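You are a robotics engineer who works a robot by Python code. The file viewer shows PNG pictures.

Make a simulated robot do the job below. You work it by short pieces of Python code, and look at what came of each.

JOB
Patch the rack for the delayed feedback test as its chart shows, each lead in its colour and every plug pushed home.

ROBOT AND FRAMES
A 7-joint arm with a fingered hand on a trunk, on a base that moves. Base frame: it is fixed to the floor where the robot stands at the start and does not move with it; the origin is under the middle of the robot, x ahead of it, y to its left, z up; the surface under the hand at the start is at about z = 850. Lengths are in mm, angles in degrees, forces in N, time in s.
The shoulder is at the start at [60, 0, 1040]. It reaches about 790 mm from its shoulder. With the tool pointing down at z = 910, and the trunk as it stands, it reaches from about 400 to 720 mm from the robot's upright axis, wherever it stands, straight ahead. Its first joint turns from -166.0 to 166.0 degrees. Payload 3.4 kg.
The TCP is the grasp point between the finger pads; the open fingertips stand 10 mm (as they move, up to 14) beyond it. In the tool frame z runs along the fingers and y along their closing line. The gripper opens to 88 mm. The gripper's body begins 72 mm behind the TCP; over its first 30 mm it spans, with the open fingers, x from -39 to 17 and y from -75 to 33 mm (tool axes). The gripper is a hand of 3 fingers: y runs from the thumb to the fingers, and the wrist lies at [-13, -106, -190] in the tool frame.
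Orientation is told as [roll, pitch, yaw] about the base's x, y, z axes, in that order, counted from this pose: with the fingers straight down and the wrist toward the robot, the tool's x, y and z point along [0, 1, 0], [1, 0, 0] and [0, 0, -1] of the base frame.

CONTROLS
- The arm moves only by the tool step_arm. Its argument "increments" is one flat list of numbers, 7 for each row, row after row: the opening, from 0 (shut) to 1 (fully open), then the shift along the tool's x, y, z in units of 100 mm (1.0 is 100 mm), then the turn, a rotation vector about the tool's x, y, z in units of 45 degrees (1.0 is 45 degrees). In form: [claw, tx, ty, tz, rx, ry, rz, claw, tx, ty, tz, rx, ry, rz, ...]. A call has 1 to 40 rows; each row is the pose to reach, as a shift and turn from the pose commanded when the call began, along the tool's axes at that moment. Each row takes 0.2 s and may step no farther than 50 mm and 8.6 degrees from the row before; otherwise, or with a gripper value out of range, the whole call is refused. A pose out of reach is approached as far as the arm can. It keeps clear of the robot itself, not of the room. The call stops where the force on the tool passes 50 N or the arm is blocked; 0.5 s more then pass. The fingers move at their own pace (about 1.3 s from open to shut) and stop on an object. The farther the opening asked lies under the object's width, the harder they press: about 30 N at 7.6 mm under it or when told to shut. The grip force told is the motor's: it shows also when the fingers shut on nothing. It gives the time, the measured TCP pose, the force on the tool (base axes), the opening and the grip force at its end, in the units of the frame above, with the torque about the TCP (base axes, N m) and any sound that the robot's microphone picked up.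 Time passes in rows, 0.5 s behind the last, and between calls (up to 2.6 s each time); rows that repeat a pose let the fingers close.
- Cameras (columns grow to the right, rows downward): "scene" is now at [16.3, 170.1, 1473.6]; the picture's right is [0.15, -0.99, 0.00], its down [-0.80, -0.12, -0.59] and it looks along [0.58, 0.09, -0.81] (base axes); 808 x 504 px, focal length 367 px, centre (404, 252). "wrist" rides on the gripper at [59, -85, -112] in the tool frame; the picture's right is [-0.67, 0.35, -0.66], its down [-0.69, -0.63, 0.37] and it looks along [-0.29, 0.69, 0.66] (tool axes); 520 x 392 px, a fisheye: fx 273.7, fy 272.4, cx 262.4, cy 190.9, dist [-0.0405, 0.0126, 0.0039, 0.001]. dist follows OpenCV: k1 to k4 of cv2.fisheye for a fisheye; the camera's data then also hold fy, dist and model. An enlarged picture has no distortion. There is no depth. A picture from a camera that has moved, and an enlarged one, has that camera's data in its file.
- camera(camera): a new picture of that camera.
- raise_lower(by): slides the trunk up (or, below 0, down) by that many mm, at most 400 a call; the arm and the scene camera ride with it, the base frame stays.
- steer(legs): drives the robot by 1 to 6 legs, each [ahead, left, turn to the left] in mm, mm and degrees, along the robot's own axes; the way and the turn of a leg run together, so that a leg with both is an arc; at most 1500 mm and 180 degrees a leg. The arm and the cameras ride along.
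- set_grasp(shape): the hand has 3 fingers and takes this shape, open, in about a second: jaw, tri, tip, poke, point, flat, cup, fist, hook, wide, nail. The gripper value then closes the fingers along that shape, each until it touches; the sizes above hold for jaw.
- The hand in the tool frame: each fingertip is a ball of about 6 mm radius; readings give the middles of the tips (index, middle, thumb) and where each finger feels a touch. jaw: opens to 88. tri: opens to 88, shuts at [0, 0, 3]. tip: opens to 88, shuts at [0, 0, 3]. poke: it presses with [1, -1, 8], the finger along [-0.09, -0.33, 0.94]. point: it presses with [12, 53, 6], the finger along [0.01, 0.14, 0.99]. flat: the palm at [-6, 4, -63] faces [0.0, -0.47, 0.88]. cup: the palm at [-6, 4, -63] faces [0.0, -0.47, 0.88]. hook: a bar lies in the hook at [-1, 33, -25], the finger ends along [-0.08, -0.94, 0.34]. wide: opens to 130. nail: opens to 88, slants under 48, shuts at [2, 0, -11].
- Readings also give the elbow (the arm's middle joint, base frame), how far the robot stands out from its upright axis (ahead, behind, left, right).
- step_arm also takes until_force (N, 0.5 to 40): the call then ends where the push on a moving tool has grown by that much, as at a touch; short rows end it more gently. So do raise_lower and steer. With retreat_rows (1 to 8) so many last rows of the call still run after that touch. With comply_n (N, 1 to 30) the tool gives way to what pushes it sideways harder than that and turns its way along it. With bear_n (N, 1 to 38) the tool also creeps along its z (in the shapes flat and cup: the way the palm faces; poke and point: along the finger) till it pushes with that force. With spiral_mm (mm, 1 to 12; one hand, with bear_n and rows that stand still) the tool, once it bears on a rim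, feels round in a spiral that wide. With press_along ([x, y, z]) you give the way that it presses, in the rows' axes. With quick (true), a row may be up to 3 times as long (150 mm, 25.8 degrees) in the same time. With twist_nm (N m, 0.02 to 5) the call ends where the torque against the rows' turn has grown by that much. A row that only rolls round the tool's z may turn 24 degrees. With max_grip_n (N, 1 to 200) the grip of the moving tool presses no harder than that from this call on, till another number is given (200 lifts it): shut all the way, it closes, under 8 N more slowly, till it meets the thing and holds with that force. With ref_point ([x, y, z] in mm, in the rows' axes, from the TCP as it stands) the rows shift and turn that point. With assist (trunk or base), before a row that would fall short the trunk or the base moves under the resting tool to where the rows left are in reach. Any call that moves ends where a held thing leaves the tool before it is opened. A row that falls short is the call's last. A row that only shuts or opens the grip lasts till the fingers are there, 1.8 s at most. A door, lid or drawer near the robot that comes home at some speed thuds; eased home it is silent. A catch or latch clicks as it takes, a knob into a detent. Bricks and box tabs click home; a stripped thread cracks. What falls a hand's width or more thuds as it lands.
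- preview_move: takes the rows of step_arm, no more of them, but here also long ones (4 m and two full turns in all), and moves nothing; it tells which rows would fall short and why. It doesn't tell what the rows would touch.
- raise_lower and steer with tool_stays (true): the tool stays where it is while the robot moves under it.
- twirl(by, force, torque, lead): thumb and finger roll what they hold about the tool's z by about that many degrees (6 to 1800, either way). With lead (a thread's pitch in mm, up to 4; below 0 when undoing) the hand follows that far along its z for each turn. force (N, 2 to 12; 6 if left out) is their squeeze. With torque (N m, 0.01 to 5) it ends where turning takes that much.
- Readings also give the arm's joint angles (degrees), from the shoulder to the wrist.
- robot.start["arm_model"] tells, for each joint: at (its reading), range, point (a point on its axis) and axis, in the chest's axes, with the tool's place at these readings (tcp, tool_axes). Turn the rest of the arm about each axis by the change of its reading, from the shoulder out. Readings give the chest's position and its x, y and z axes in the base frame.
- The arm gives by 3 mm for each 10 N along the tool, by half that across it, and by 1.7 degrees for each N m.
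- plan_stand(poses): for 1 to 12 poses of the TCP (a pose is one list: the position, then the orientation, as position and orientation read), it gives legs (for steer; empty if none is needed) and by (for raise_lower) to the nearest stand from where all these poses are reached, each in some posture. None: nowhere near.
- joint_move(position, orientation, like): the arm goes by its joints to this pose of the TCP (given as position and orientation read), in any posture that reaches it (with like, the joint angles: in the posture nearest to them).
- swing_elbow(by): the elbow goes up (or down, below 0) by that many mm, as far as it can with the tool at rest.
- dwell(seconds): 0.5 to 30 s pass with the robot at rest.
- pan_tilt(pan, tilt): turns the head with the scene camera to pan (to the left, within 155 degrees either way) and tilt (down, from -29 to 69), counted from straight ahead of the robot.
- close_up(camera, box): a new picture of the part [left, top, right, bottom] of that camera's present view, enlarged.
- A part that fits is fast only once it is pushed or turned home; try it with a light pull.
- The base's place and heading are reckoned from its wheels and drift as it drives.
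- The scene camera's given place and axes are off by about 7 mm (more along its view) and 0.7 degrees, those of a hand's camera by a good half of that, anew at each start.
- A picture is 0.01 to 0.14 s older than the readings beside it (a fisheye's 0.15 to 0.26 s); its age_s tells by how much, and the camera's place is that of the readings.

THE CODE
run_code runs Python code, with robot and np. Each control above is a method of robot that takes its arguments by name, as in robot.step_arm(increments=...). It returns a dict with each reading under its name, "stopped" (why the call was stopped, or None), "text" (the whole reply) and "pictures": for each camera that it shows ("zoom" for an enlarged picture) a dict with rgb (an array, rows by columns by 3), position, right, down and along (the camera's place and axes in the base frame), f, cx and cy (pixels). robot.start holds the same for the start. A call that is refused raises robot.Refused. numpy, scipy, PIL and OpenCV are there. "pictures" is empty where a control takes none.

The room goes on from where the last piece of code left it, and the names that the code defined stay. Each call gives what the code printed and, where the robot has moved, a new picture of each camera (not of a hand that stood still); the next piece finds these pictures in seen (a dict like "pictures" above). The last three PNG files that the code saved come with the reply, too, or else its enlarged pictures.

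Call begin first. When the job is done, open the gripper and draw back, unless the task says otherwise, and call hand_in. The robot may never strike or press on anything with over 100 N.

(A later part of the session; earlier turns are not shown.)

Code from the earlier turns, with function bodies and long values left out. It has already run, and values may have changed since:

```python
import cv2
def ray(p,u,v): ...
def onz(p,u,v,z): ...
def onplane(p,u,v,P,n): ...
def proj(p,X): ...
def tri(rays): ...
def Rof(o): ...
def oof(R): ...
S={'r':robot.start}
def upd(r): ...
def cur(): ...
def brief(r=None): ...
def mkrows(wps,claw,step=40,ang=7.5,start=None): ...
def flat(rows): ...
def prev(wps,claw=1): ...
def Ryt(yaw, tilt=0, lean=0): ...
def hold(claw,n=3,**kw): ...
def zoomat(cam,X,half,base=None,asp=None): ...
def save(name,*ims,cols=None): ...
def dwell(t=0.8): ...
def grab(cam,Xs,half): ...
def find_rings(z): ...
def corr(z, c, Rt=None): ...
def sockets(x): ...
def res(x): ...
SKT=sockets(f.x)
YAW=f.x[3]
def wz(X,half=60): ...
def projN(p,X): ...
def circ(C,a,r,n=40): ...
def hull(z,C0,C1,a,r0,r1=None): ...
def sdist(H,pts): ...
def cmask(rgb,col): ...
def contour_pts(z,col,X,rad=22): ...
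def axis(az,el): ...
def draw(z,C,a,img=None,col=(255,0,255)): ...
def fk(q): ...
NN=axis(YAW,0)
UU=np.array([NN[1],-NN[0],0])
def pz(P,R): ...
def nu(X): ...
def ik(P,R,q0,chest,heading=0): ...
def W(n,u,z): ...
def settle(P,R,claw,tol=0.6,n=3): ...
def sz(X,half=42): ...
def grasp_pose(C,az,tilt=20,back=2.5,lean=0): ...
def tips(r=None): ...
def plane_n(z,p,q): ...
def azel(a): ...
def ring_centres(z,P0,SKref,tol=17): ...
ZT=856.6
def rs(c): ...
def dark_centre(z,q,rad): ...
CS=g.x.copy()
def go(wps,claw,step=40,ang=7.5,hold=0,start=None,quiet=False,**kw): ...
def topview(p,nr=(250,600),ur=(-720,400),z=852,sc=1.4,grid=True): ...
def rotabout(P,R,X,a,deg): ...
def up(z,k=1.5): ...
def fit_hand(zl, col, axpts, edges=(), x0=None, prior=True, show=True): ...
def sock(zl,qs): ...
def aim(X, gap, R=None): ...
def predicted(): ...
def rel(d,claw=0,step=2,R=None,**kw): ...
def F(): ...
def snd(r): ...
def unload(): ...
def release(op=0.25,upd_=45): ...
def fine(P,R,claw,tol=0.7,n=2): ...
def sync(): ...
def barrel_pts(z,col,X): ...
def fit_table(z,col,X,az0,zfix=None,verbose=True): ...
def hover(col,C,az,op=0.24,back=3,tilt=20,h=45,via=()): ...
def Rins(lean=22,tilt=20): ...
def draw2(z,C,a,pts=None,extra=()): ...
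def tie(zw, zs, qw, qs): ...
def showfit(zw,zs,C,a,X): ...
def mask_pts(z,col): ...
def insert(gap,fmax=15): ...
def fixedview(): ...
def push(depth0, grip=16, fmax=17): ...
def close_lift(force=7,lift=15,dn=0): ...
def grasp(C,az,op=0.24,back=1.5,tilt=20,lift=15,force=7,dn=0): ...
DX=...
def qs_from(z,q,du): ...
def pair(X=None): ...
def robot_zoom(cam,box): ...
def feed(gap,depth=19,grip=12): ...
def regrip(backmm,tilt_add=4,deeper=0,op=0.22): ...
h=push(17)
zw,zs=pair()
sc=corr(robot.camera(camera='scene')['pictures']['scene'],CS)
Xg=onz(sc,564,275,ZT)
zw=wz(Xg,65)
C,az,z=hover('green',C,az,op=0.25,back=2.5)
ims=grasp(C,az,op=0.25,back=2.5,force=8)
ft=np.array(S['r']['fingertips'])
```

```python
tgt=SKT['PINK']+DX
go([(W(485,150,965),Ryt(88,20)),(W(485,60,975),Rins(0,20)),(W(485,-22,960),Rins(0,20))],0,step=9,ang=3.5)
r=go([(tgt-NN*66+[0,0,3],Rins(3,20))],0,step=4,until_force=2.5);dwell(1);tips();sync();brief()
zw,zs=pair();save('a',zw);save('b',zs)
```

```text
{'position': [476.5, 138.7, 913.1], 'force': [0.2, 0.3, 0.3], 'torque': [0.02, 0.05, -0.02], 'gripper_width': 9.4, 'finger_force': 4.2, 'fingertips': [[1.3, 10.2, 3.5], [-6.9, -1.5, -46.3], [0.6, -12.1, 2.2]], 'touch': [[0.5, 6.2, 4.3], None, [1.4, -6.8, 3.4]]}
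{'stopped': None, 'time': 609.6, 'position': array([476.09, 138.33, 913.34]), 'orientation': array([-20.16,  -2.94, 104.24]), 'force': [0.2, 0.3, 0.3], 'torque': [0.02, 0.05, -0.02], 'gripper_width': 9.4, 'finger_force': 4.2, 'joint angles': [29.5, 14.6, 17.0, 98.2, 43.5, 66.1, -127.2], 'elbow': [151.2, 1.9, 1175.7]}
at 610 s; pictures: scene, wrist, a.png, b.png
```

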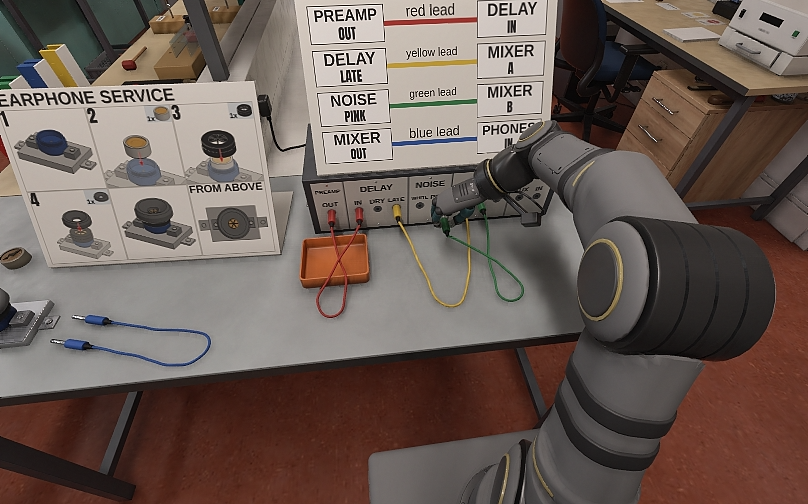

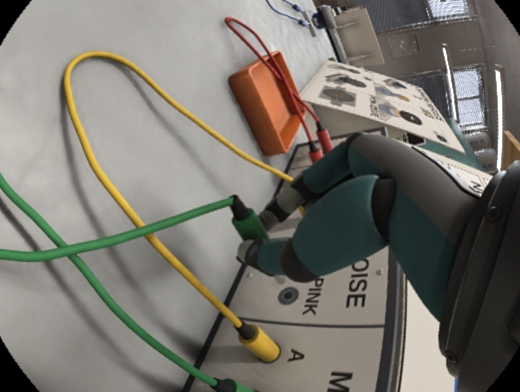

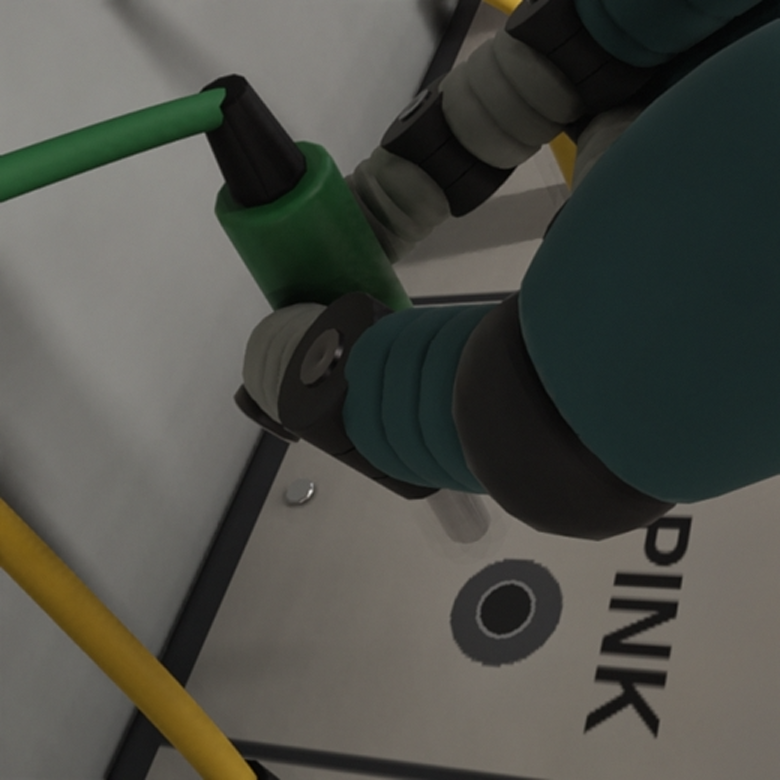

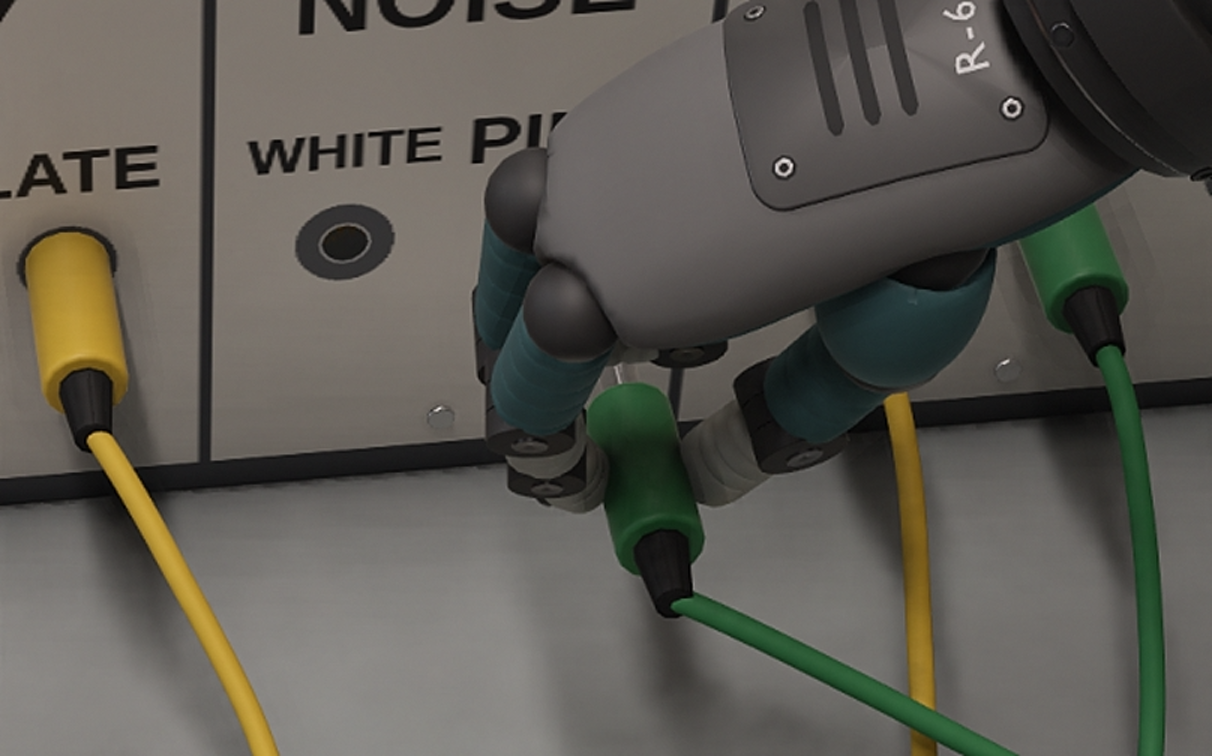

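```python
X,zw,zs=tie(zw,zs,(506,610),qs_from(zs,(344,242),36))
C,a=fit_hand([zw,zs],'green',[(0,(466,520),42),(0,(223,95),-28),(1,(674,602),-28)],[(0,(221,228),7),(0,(270,305),7),(0,(335,160),7),(0,(411,303),7),(1,(587,415),7),(1,(616,552),7),(1,(672,408),7),(1,(702,530),7)])
showfit(zw,zs,C,a,X)
if abs(azel(a)[0]-YAW)<4 and abs(azel(a)[1])<5:
    Pa,Ra=aim(X,6);print(oof(Ra));go([(Pa,Ra)],0,step=4,ang=2.5);dwell(1);sync();print(F())
    zw,zs=pair();save('a',zw);save('b',zs)
```

```text
socket [558.94 -19.13 910.02] [0.05 0.05]
inhand [ 0.78 -1.99 -1.49 20.61 -1.11] world az/el [13.2 -0.5] cost 22.9 tip [539.17 -16.42 913.96]
tip-socket [-19.77   2.71   3.94]
[-20.67  -2.93 105.1 ]
[-0.11  0.39 -0.05]
at 612 s; pictures: scene, wrist, f.png, a.png, b.png
```

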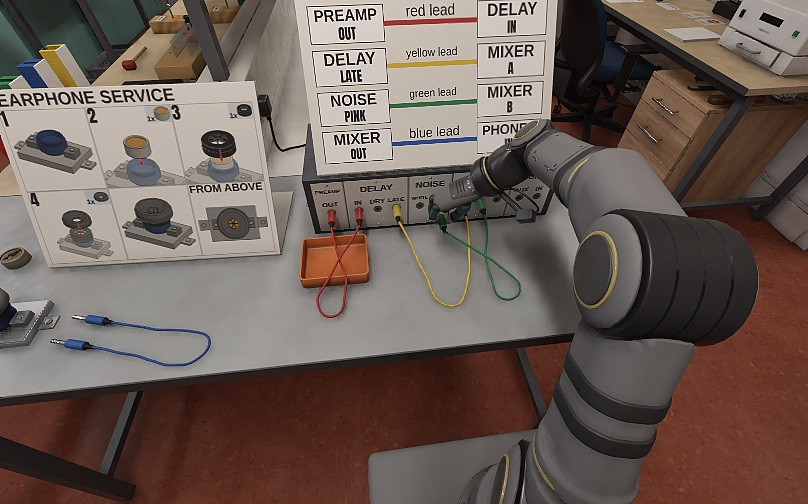

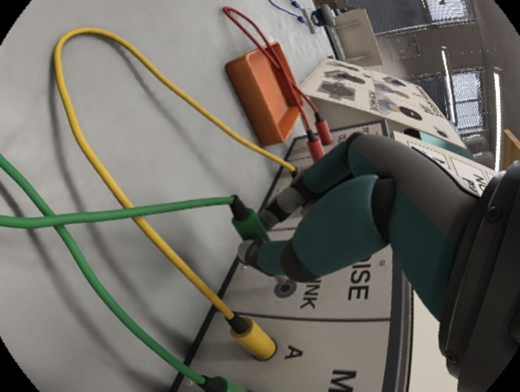

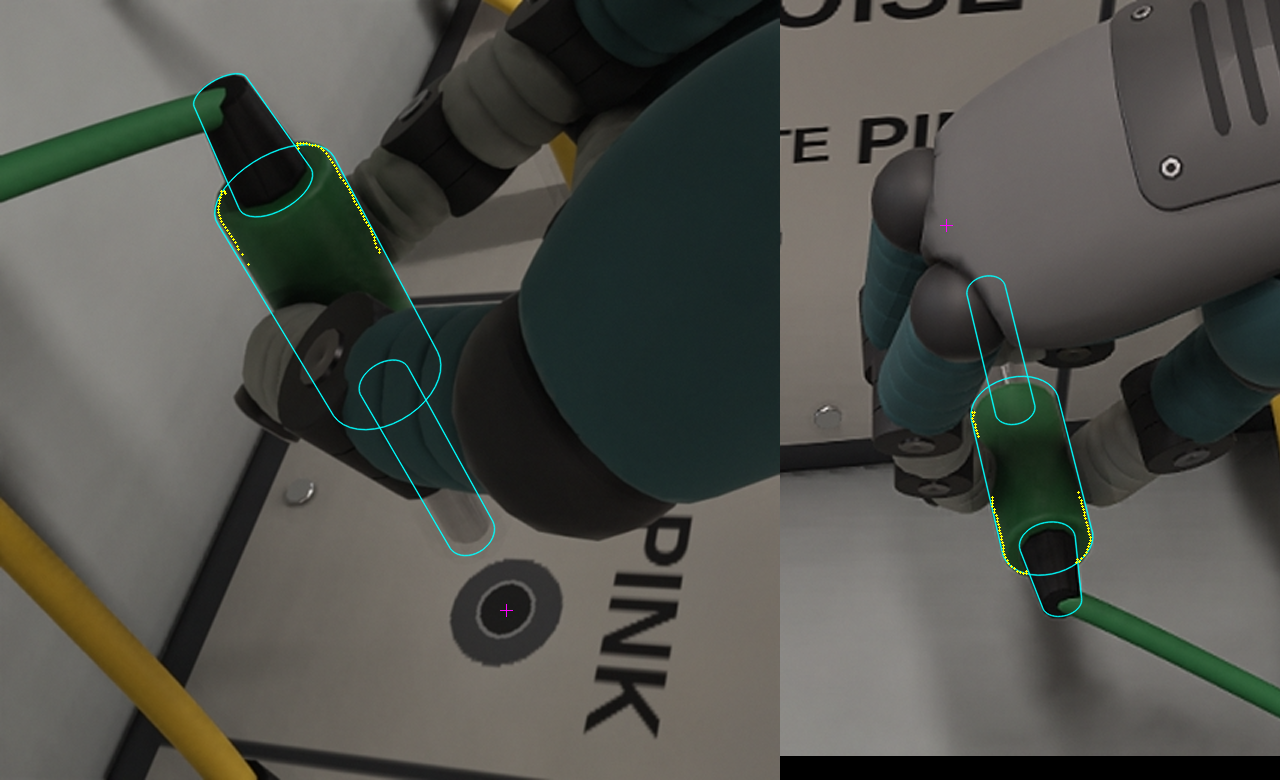

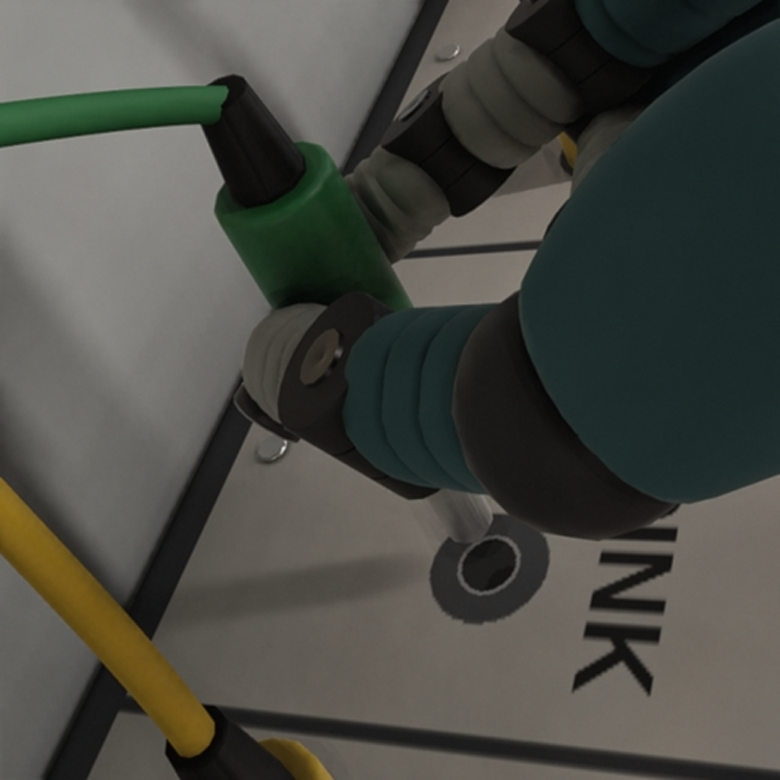

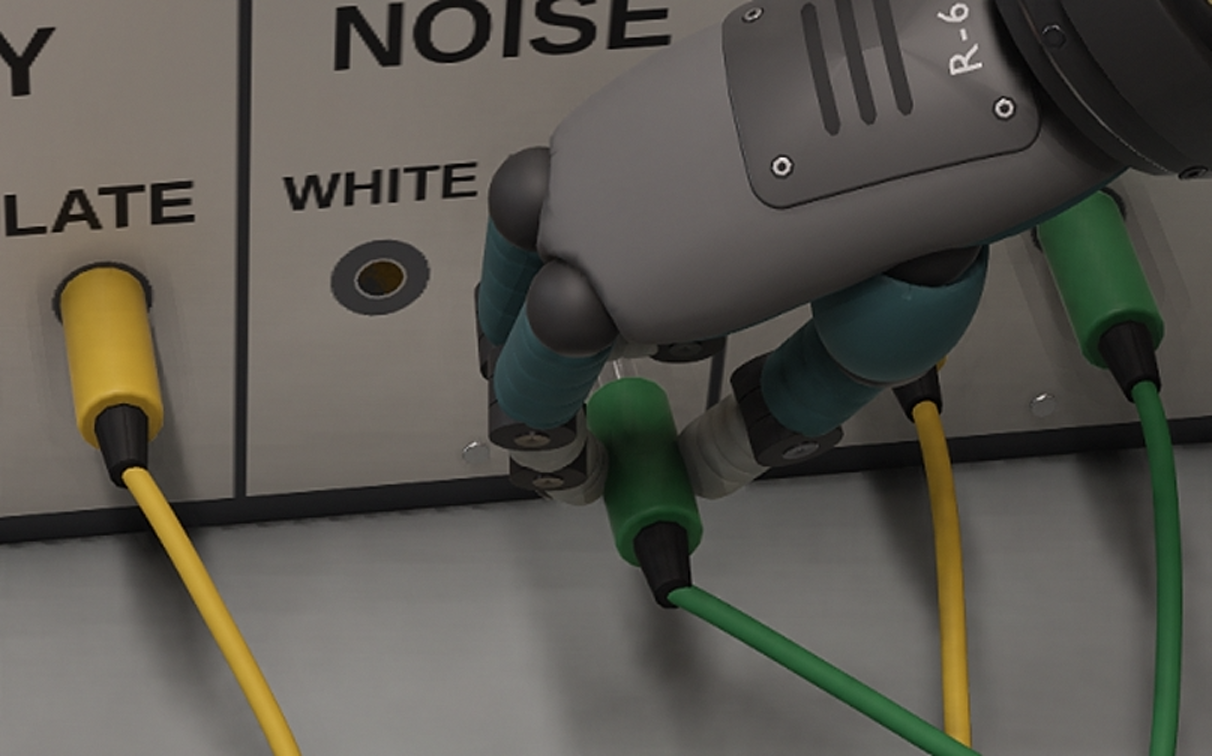

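```python
X,zw,zs=tie(zw,zs,(490,566),qs_from(zs,(380,277),36))
C,a=fit_hand([zw,zs],'green',[(0,(467,520),41),(0,(223,95),-27.5),(1,(674,593),-27.5)],[(0,(221,228),7),(0,(270,305),7),(0,(335,160),7),(0,(411,303),7),(1,(586,410),7),(1,(616,545),7),(1,(671,402),7),(1,(702,522),7)],x0=S['x'])
showfit(zw,zs,C,a,X)
e=nu(C+a*44.5-X)
if np.abs(e[1:]).max()<3 and abs(azel(a)[0]-YAW)<3:
    rel(-UU*e[1]-np.array([0,0,e[2]]),hold=1)
    t=feed(-e[0],depth=18);sync()
    zw,zs=pair();save('a',zw,zs['rgb'][:,250:1000])
```

```text
socket [559.15 -18.94 910.27] [0.36 0.36]
inhand [ 0.36 -2.36 -1.09 19.94 -1.27] world az/el [13.6  0.7] cost 18.0 tip [554.6  -19.28 910.25]
tip-socket [-4.54 -0.34 -0.02]
first True 2.0 [-1.6  -0.24 -0.51]
at 616 s; pictures: scene, wrist, f.png, a.png
```

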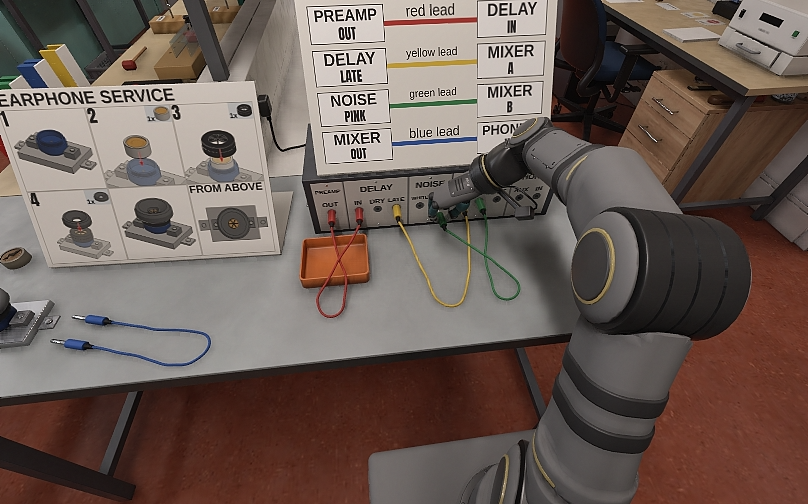

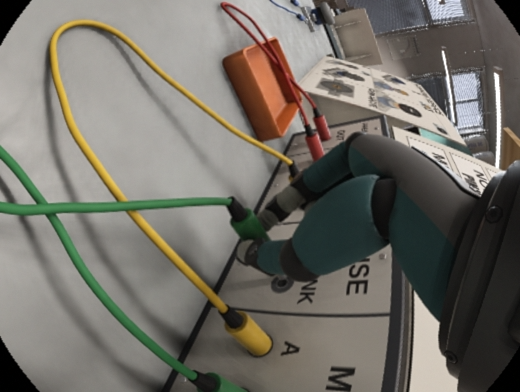

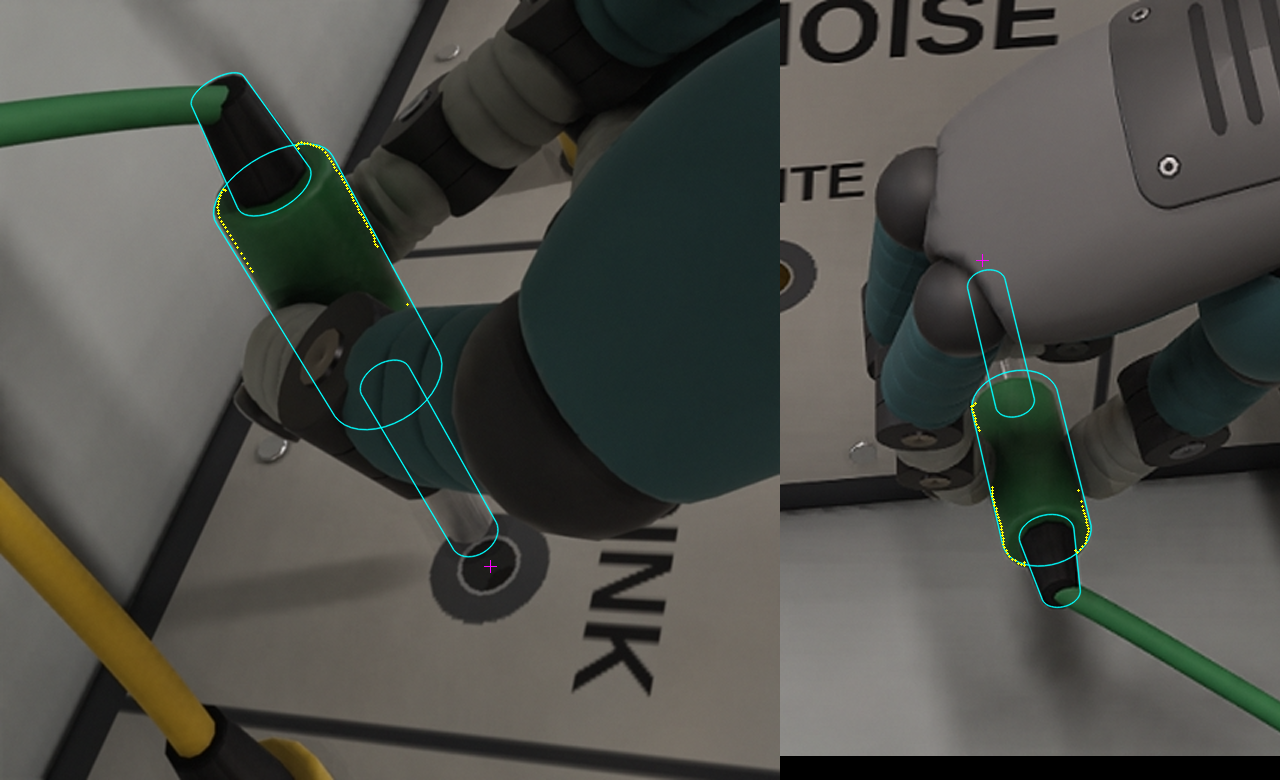

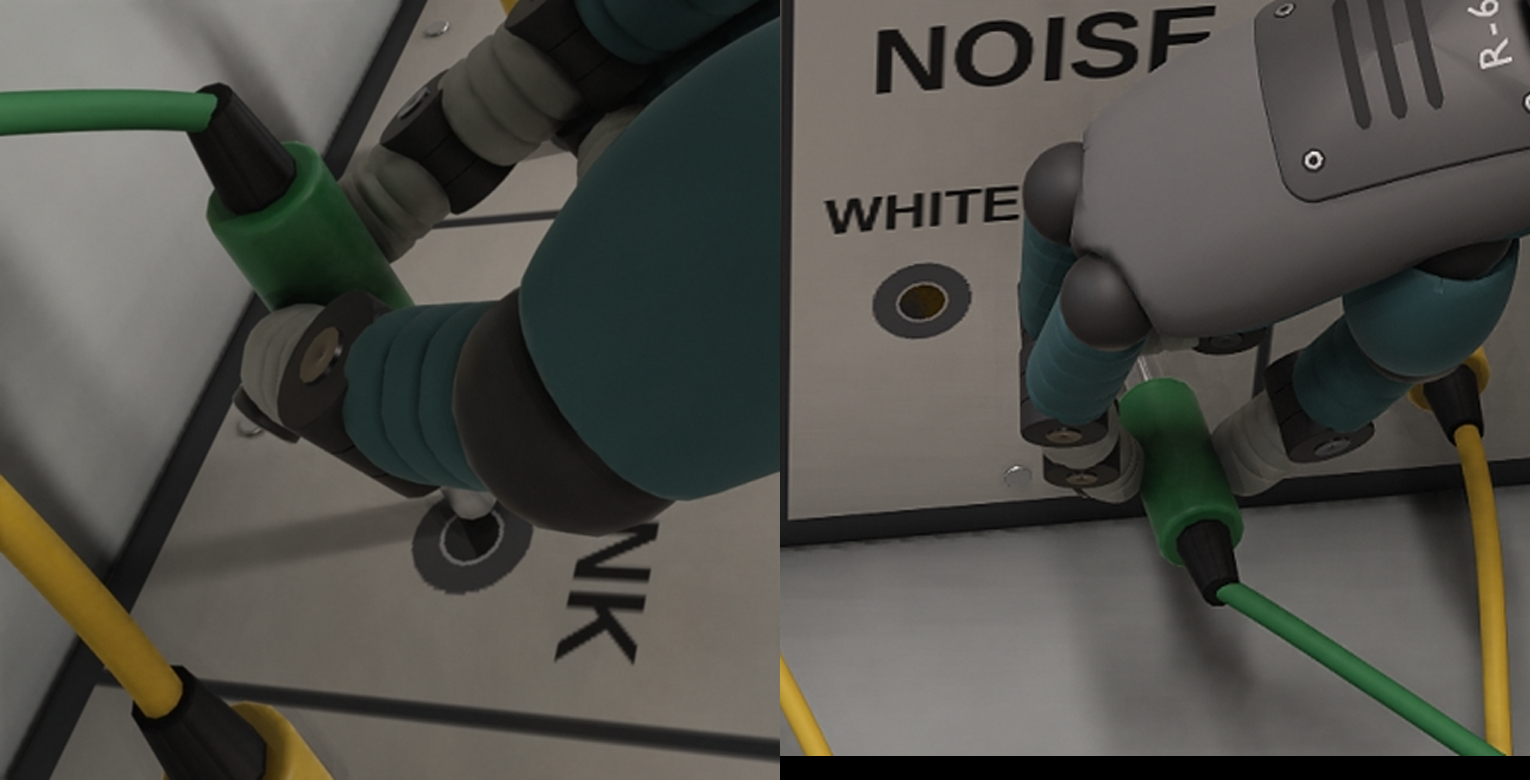

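```python
def tip_off(zw,qt,qsock,gap):
    Xs=onplane(zw,*qsock,SKT['A']+DX,NN);T=onplane(zw,*qt,Xs-NN*(gap+3),NN);return nu(T-Xs)
for g_ in (-1,0,1): print(g_,tip_off(zw,(471,497),(472,538),g_))
Pc=cur()[0]
rel(-NN*5,step=1.5,hold=2);dwell(0.6);sync();print(nu(cur()[0]-Pc),F());tips()
zw,zs=pair();save('a',zw);save('b',zs)
```

```text
-1 [-2.   -4.61 -0.67]
0 [-3.   -3.88 -0.07]
1 [-4.   -3.15  0.53]
[-4.62 -0.39 -0.52] [ 0.15 -0.22 -0.13]
{'position': array([491.56, 145.98, 907.7 ]), 'force': [0.0, 0.7, -0.2], 'torque': [0.0, 0.01, 0.02], 'gripper_width': 10.1, 'finger_force': 4.3, 'fingertips': [[0.8, 10.9, 2.2], [-6.9, -2.2, -48.0], [1.7, -12.3, 1.8]], 'touch': [[1.6, 4.9, 2.7], None, [1.9, -7.7, 2.8]]}
at 618 s; pictures: scene, wrist, a.png, b.png
```

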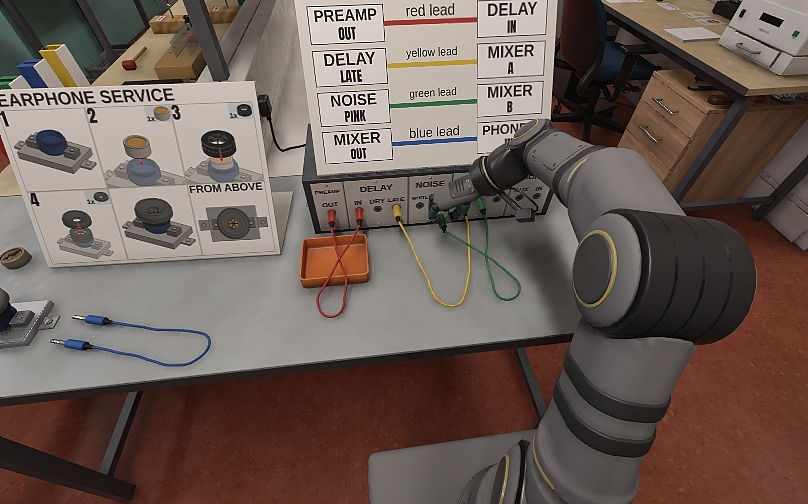

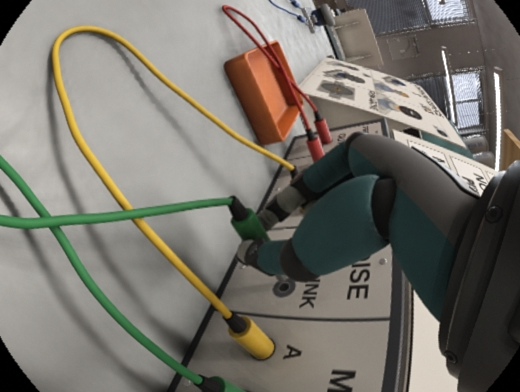

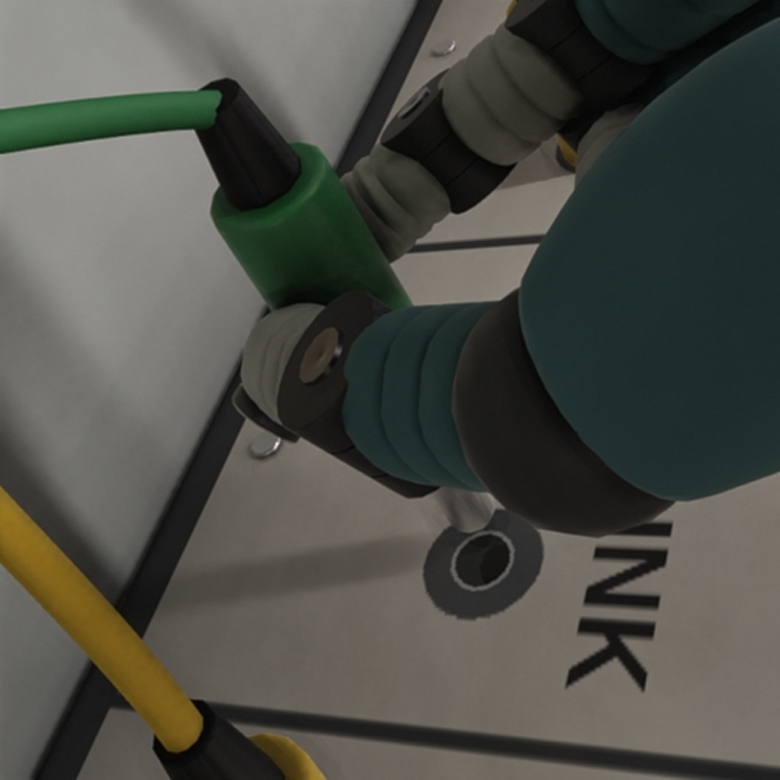

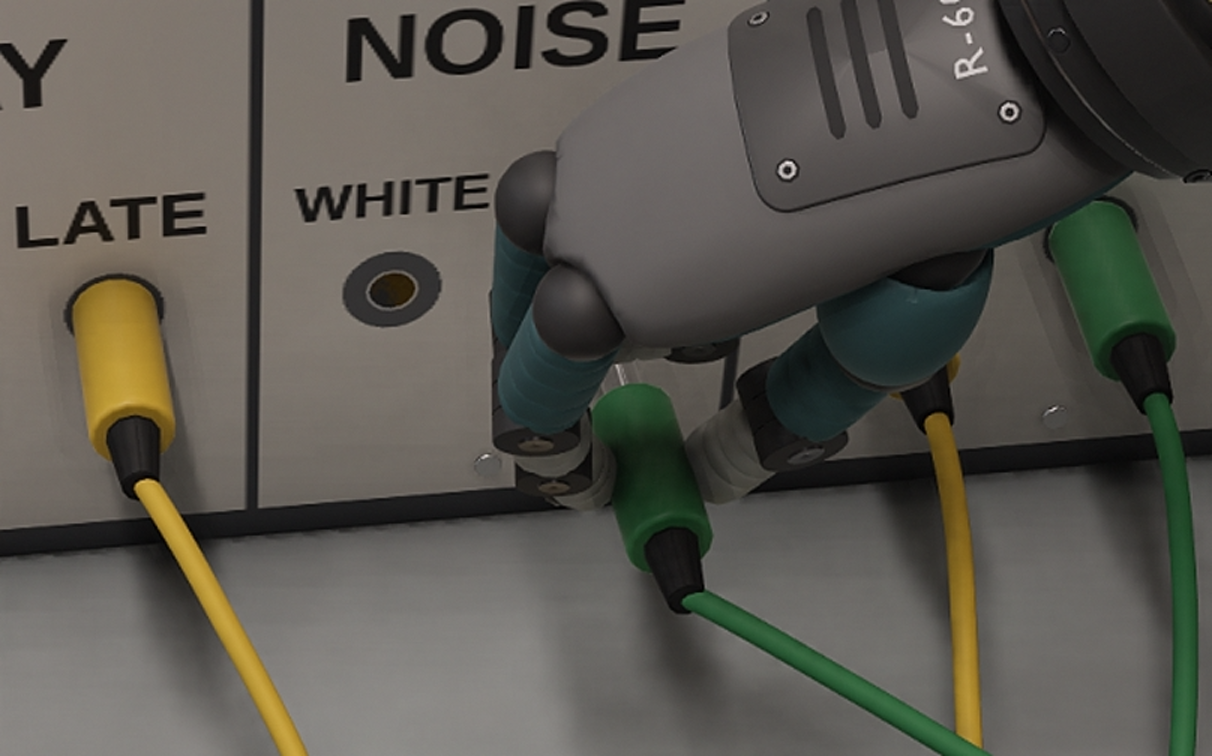

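```python
e=tip_off(zw,(469,508),(483,561),4.2);print(e)
X,zw,zs=tie(zw,zs,(483,561),qs_from(zs,(391,289),36))
C,a=fit_hand([zw,zs],None,[(0,(469,508),41.5),(0,(216,99),-28),(1,(686,598),-28)],[(0,(218,232),7),(0,(270,307),7),(0,(331,162),7),(0,(411,301),7),(1,(593,415),7),(1,(626,550),7),(1,(678,408),7),(1,(710,528),7)],x0=S['x'],prior=False)
e2=nu(C+a*44.5-X);print(e2)
du=-(0.7*e[1]+0.3*e2[1]);dz=-(0.7*e[2]+0.3*e2[2]);print(du,dz)
rel(UU*du+np.array([0,0,dz]),hold=2)
t=feed(4.2,depth=18);sync()
zw,zs=pair();save('a',zw,zs['rgb'][:,250:1000])
```

```text
[-7.2  -2.64  0.09]
socket [559.17 -19.13 909.45] [0.24 0.24]
inhand [ 0.54 -2.54 -1.92 20.02  0.49] world az/el [15.3  0.7] cost 12.8 tip [556.11 -21.22 909.73]
[-3.56 -2.07  0.27]
2.4724836005746837 -0.14175425015642987
first False 7.9 [-0.38  0.04 -0.13]
11.3 [-2.91  0.53  0.94] 11.8 gap 21.7 x 1.8 1.2
13.6 [-6.72  0.79  1.84] 12.3 gap 21.9 x 1.8 2.3
18.1 [-3.97  0.51  0.67] 11.3 gap 21.9 x 1.8 0.7
at 627 s; pictures: scene, wrist, a.png
```

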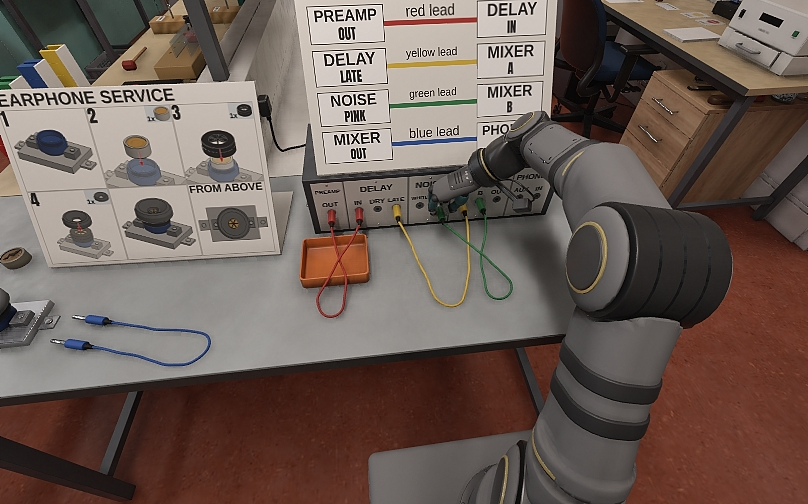

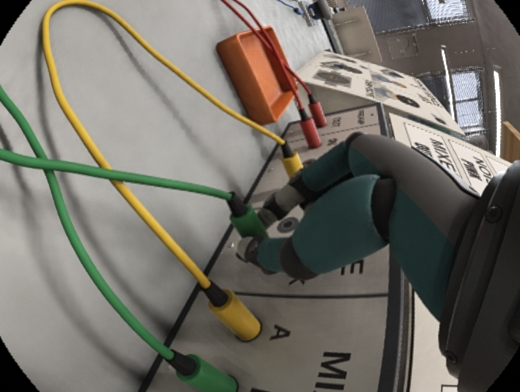

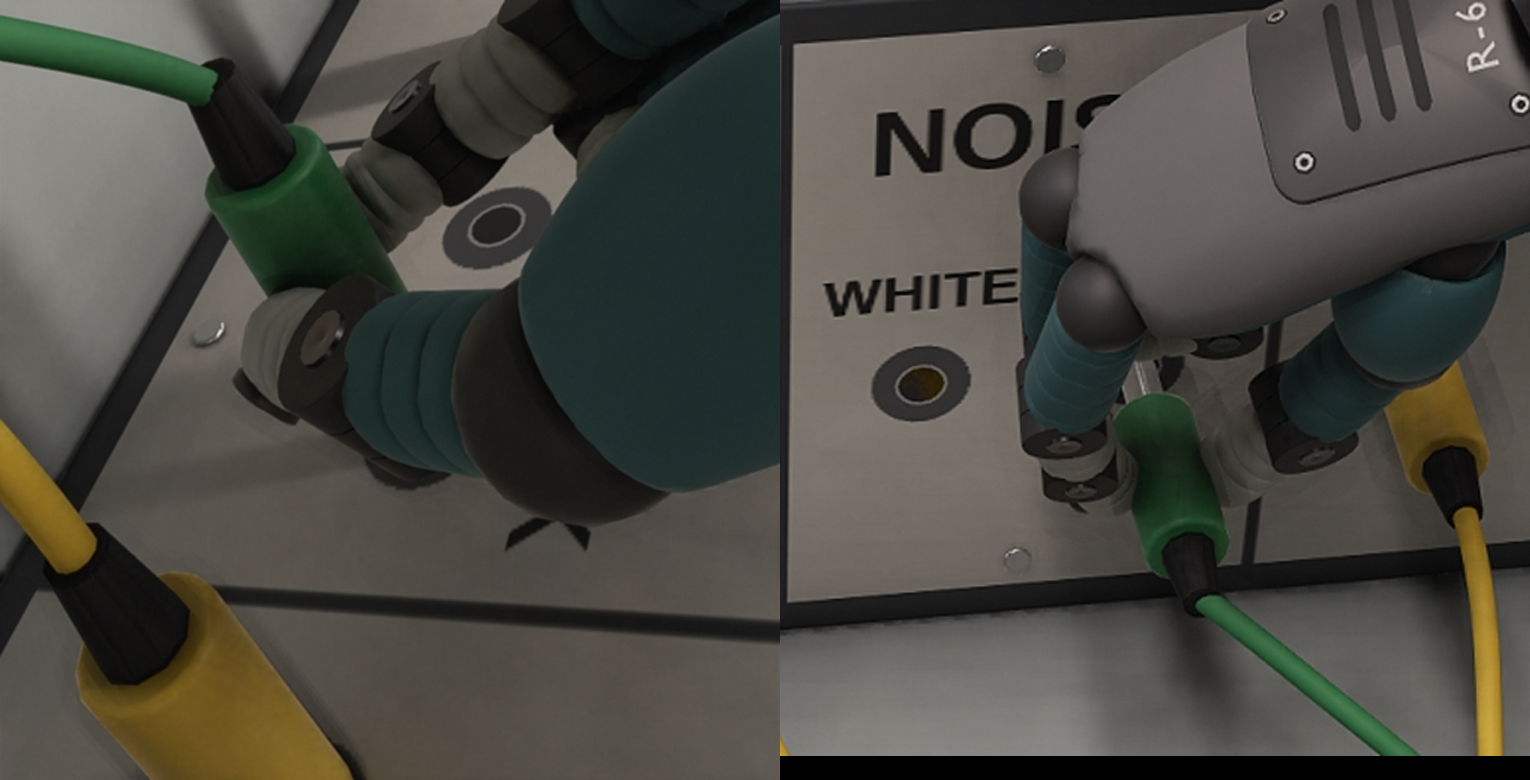

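```python
regrip(5,tilt_add=4,op=0.21)
h=push(17);print(h)
zw,zs=pair();save('a',zw,zs['rgb'][:,250:1000])
```

```text
unloaded [-2.37  0.42  0.34]
{'position': [508.5, 145.7, 907.6], 'force': [-0.1, 1.3, 0.9], 'torque': [-0.05, -0.02, -0.01], 'gripper_width': 9.1, 'finger_force': 7.0, 'fingertips': [[0.6, 9.8, 4.1], [-7.0, -2.4, -47.9], [-0.3, -12.4, 2.6]], 'touch': [[1.7, 7.0, 4.3], None, [-0.4, -7.1, 1.8]]}
[ 0.68 -0.78  0.11] [-24.4, -3.4, 105.1]
19.0 [-3.92 -0.62 -0.13] 15.7 gap 21.1 x 0.2 1.3 [np.float64(-0.2), np.float64(0.9)] [] 
21.0 [-7.12 -0.75  0.13] 15.6 gap 21.1 x 0.2 1.3 [np.float64(-1.1), np.float64(0.8)] [] 
21.5 [-8.99  0.09  0.03] 15.7 gap 21.1 x 0.2 1.3 [np.float64(0.0), np.float64(0.3)] [] 
21.7 [-10.37   0.06   0.28] 16.3 gap 20.2 x 1.1 1.3 [np.float64(0.3), np.float64(0.7)] [] 
25.8 [-9.38  0.32  0.1 ] 15.5 gap 21.0 x 2.2 1.3 [np.float64(-0.7), np.float64(0.6)] [] 
28.5 [-10.24  -0.69  -0.67] 16.3 gap 21.0 x 2.2 1.3 [np.float64(-1.6), np.float64(1.0)] [] 
30.7 [-9.77 -0.64 -0.22] 16.1 gap 21.0 x 2.2 1.3 [np.float64(-1.4), np.float64(0.9)] [] 
31.2 [-8.95 -0.47  0.05] 15.5 gap 21.0 x 2.2 1.3 [np.float64(-1.4), np.float64(1.0)] [('heard', 'snap')] 
32.8 [-9.55  0.05 -0.26] 16.4 gap 21.0 x 2.2 1.3 [np.float64(-0.9), np.float64(0.5)] [] 
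32.2 [-13.97  -0.02  -0.05] 15.9 gap 20.9 x 2.2 1.4 [np.float64(-0.4), np.float64(0.7)] [] 
34.2 [-18.66  -0.72  -0.3 ] 16.1 gap 20.5 x 2.2 4.1 [np.float64(-1.0), np.float64(-0.2)] [] 
[('heard', 'snap')]
at 646 s; pictures: scene, wrist, a.png
```

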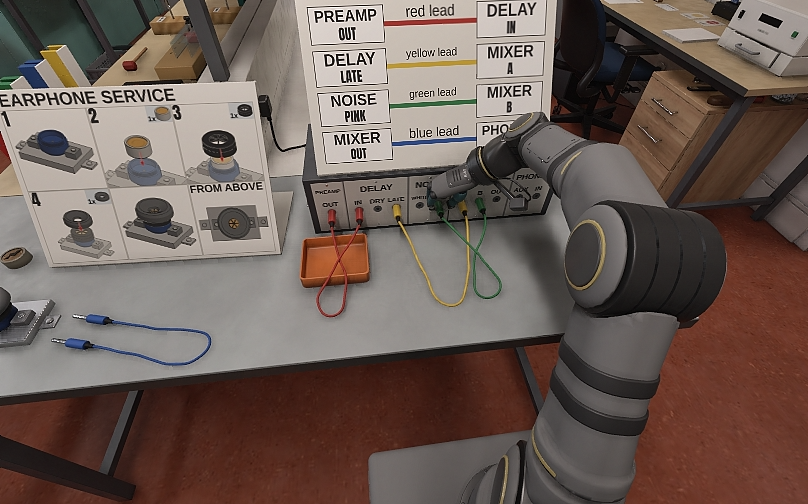

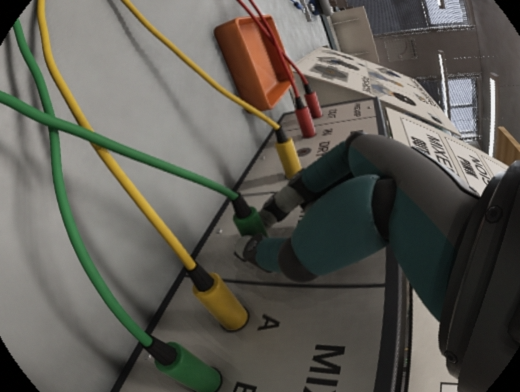

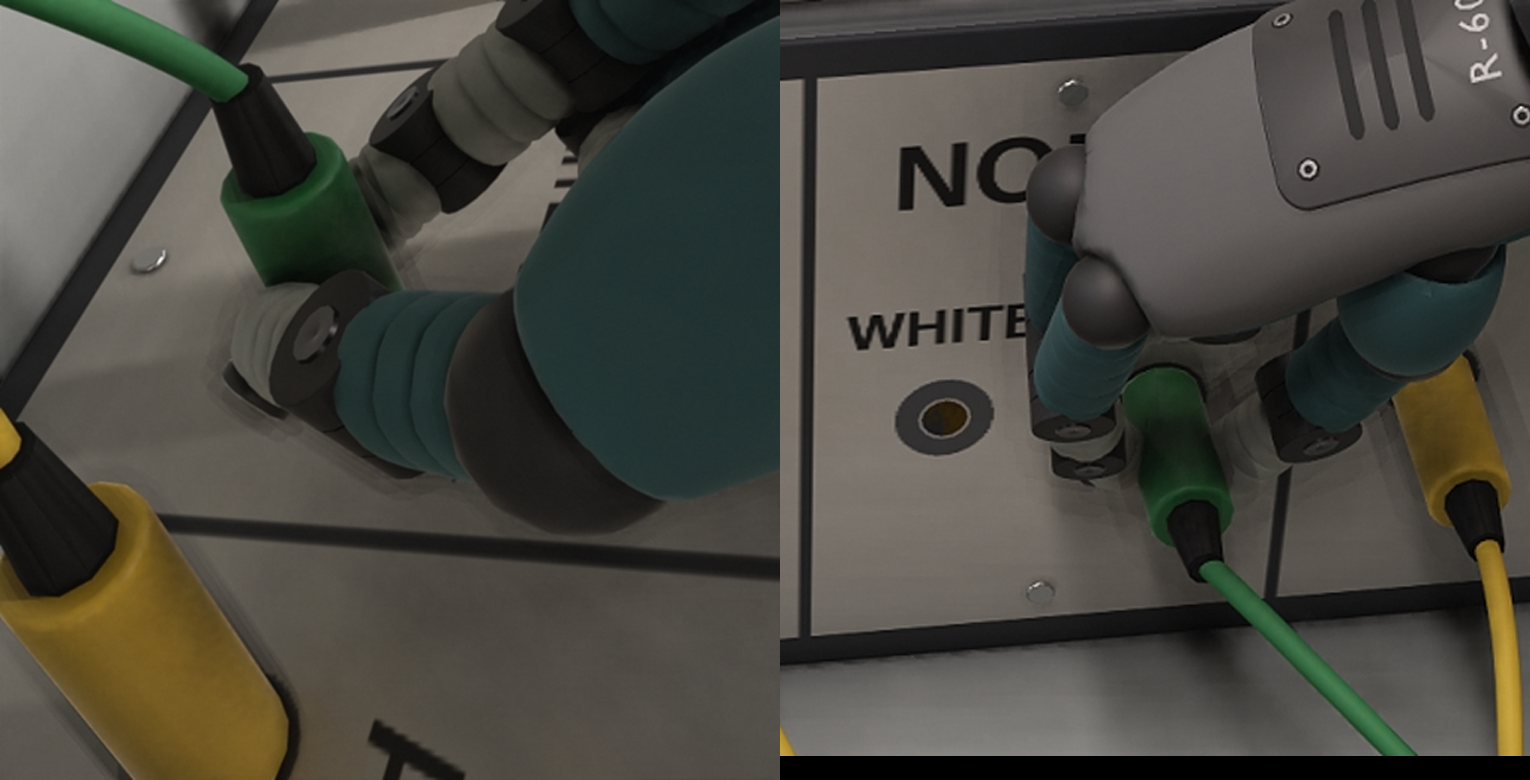

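```python
unload();release(0.22)
go([(W(480,-10,1000),Rins(0,20)),(W(400,-30,1030),Ryt(60,5))],0.25,step=15);dwell(0.8);brief()
save('a',sz(W(490,-50,890),75))
q=np.array(S['r']['joint angles'])
for no,uo,zc in ((0,-200,930),(0,-250,930),(-100,-250,930),(-150,-400,930),(-150,-300,930)):
    for yw in (14,35):
        print(no,uo,zc,yw,*[ik(W(n_,-455,z_),Ryt(yw,0),np.array([0,0,0,120,0,30,0.]),W(no,uo,zc),14.3)[0].round() for n_,z_ in ((325,860),(260,846))])
```

```text
unloaded [-1.41 -1.18  1.22]
[]
{'stopped': None, 'time': 656.6, 'position': [381.7, 125.6, 1030.5], 'orientation': [-5.5, -0.1, 60.2], 'force': [0.2, -0.6, 0.1], 'torque': [0.02, -0.02, 0.01], 'gripper_width': 23.6, 'finger_force': 0.2, 'joint angles': [31.5, -17.5, 16.7, 107.5, 36.9, 68.6, -69.4], 'elbow': [15.2, 36.5, 1192.1]}
0 -200 930 14 [-17.  -6.  38. 128. -41.  42.  84.] [ 14. -39.  70. 136.   9.  38.  52.]
0 -200 930 35 [ -2. -14.  45. 133. -15.  24.  40.] [ -4. -29.  52. 142.   2.  25.  36.]
0 -250 930 14 [ 15. -28.  56. 137.  -4.  31.  47.] [  1. -40.  55. 146.   5.  36.  50.]
0 -250 930 35 [ -8. -22.  30. 141.  -2.  23.  21.] [-25. -28.  27. 147. -13.  29.  41.]
-100 -250 930 14 [-21.   2.  16. 121. -42.  33.  68.] [ -6.  -9.  37. 133. -39.  32.  74.]
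-100 -250 930 35 [-14.  -0.  15. 123. -15.  21.  21.] [ -5. -12.  30. 137. -11.  18.  25.]
-150 -400 930 14 [ -3.  -0.   4. 123. -13.  21.  19.] [  5. -13.  13. 139.  -9.  17.  17.]
-150 -400 930 35 [  1.   1.   2. 121.  29.  25. -43.] [-17. -11. -15. 137.  26.  20. -41.]
-150 -300 930 14 [-19.   5.   5. 117. -34.  28.  51.] [ -6.  -5.  24. 131. -38.  26.  61.]
-150 -300 930 35 [ -9.   5.  10. 117.   2.  21.  -5.] [-11.  -6.  11. 133.   1.  17.   0.]
at 657 s; pictures: scene, wrist, a.png
```

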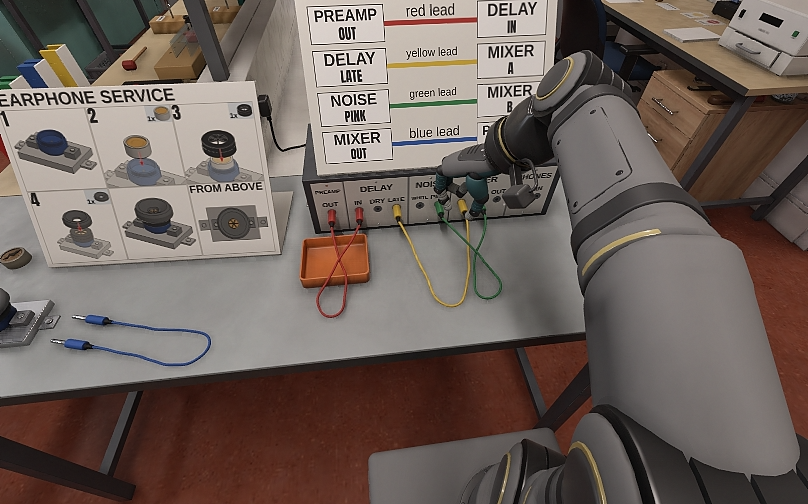

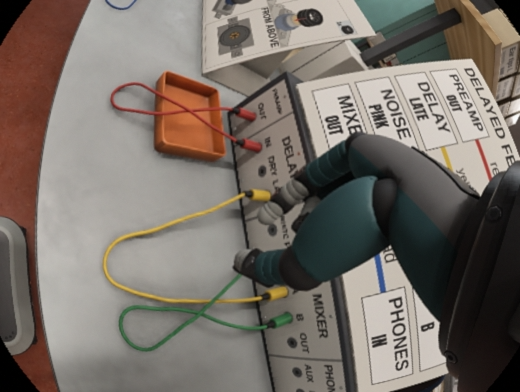

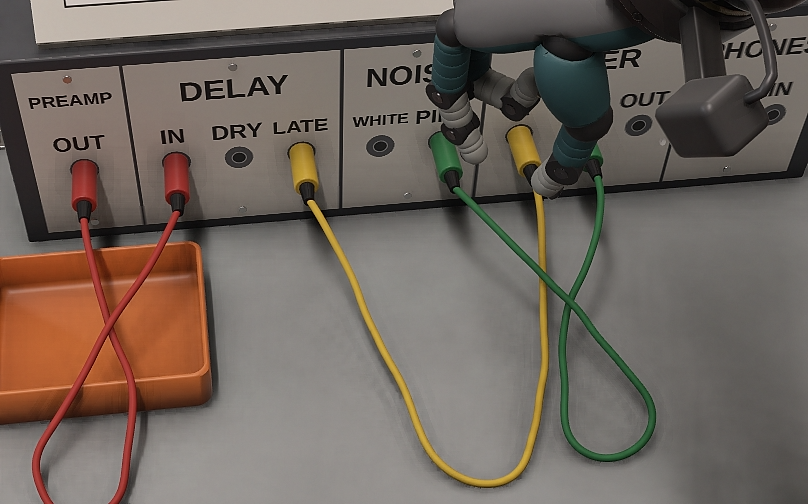

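```python
upd(robot.pan_tilt(pan=130,tilt=55));sb=corr(robot.camera(camera='scene')['pictures']['scene'],CS)
im=sb['rgb'].copy()
for (n0,u0) in ((-130,-420),):
    pts=[W(n0+a,u0+b,0) for a,b in ((-290,-290),(-290,290),(290,290),(290,-290))]
    cv2.polylines(im,[projN(sb,pts).astype(np.int32)],True,(0,255,255),1)
upd(robot.pan_tilt(pan=5,tilt=52))
save('a',im)
```

```text
at 662 s; pictures: scene, wrist, a.png
```

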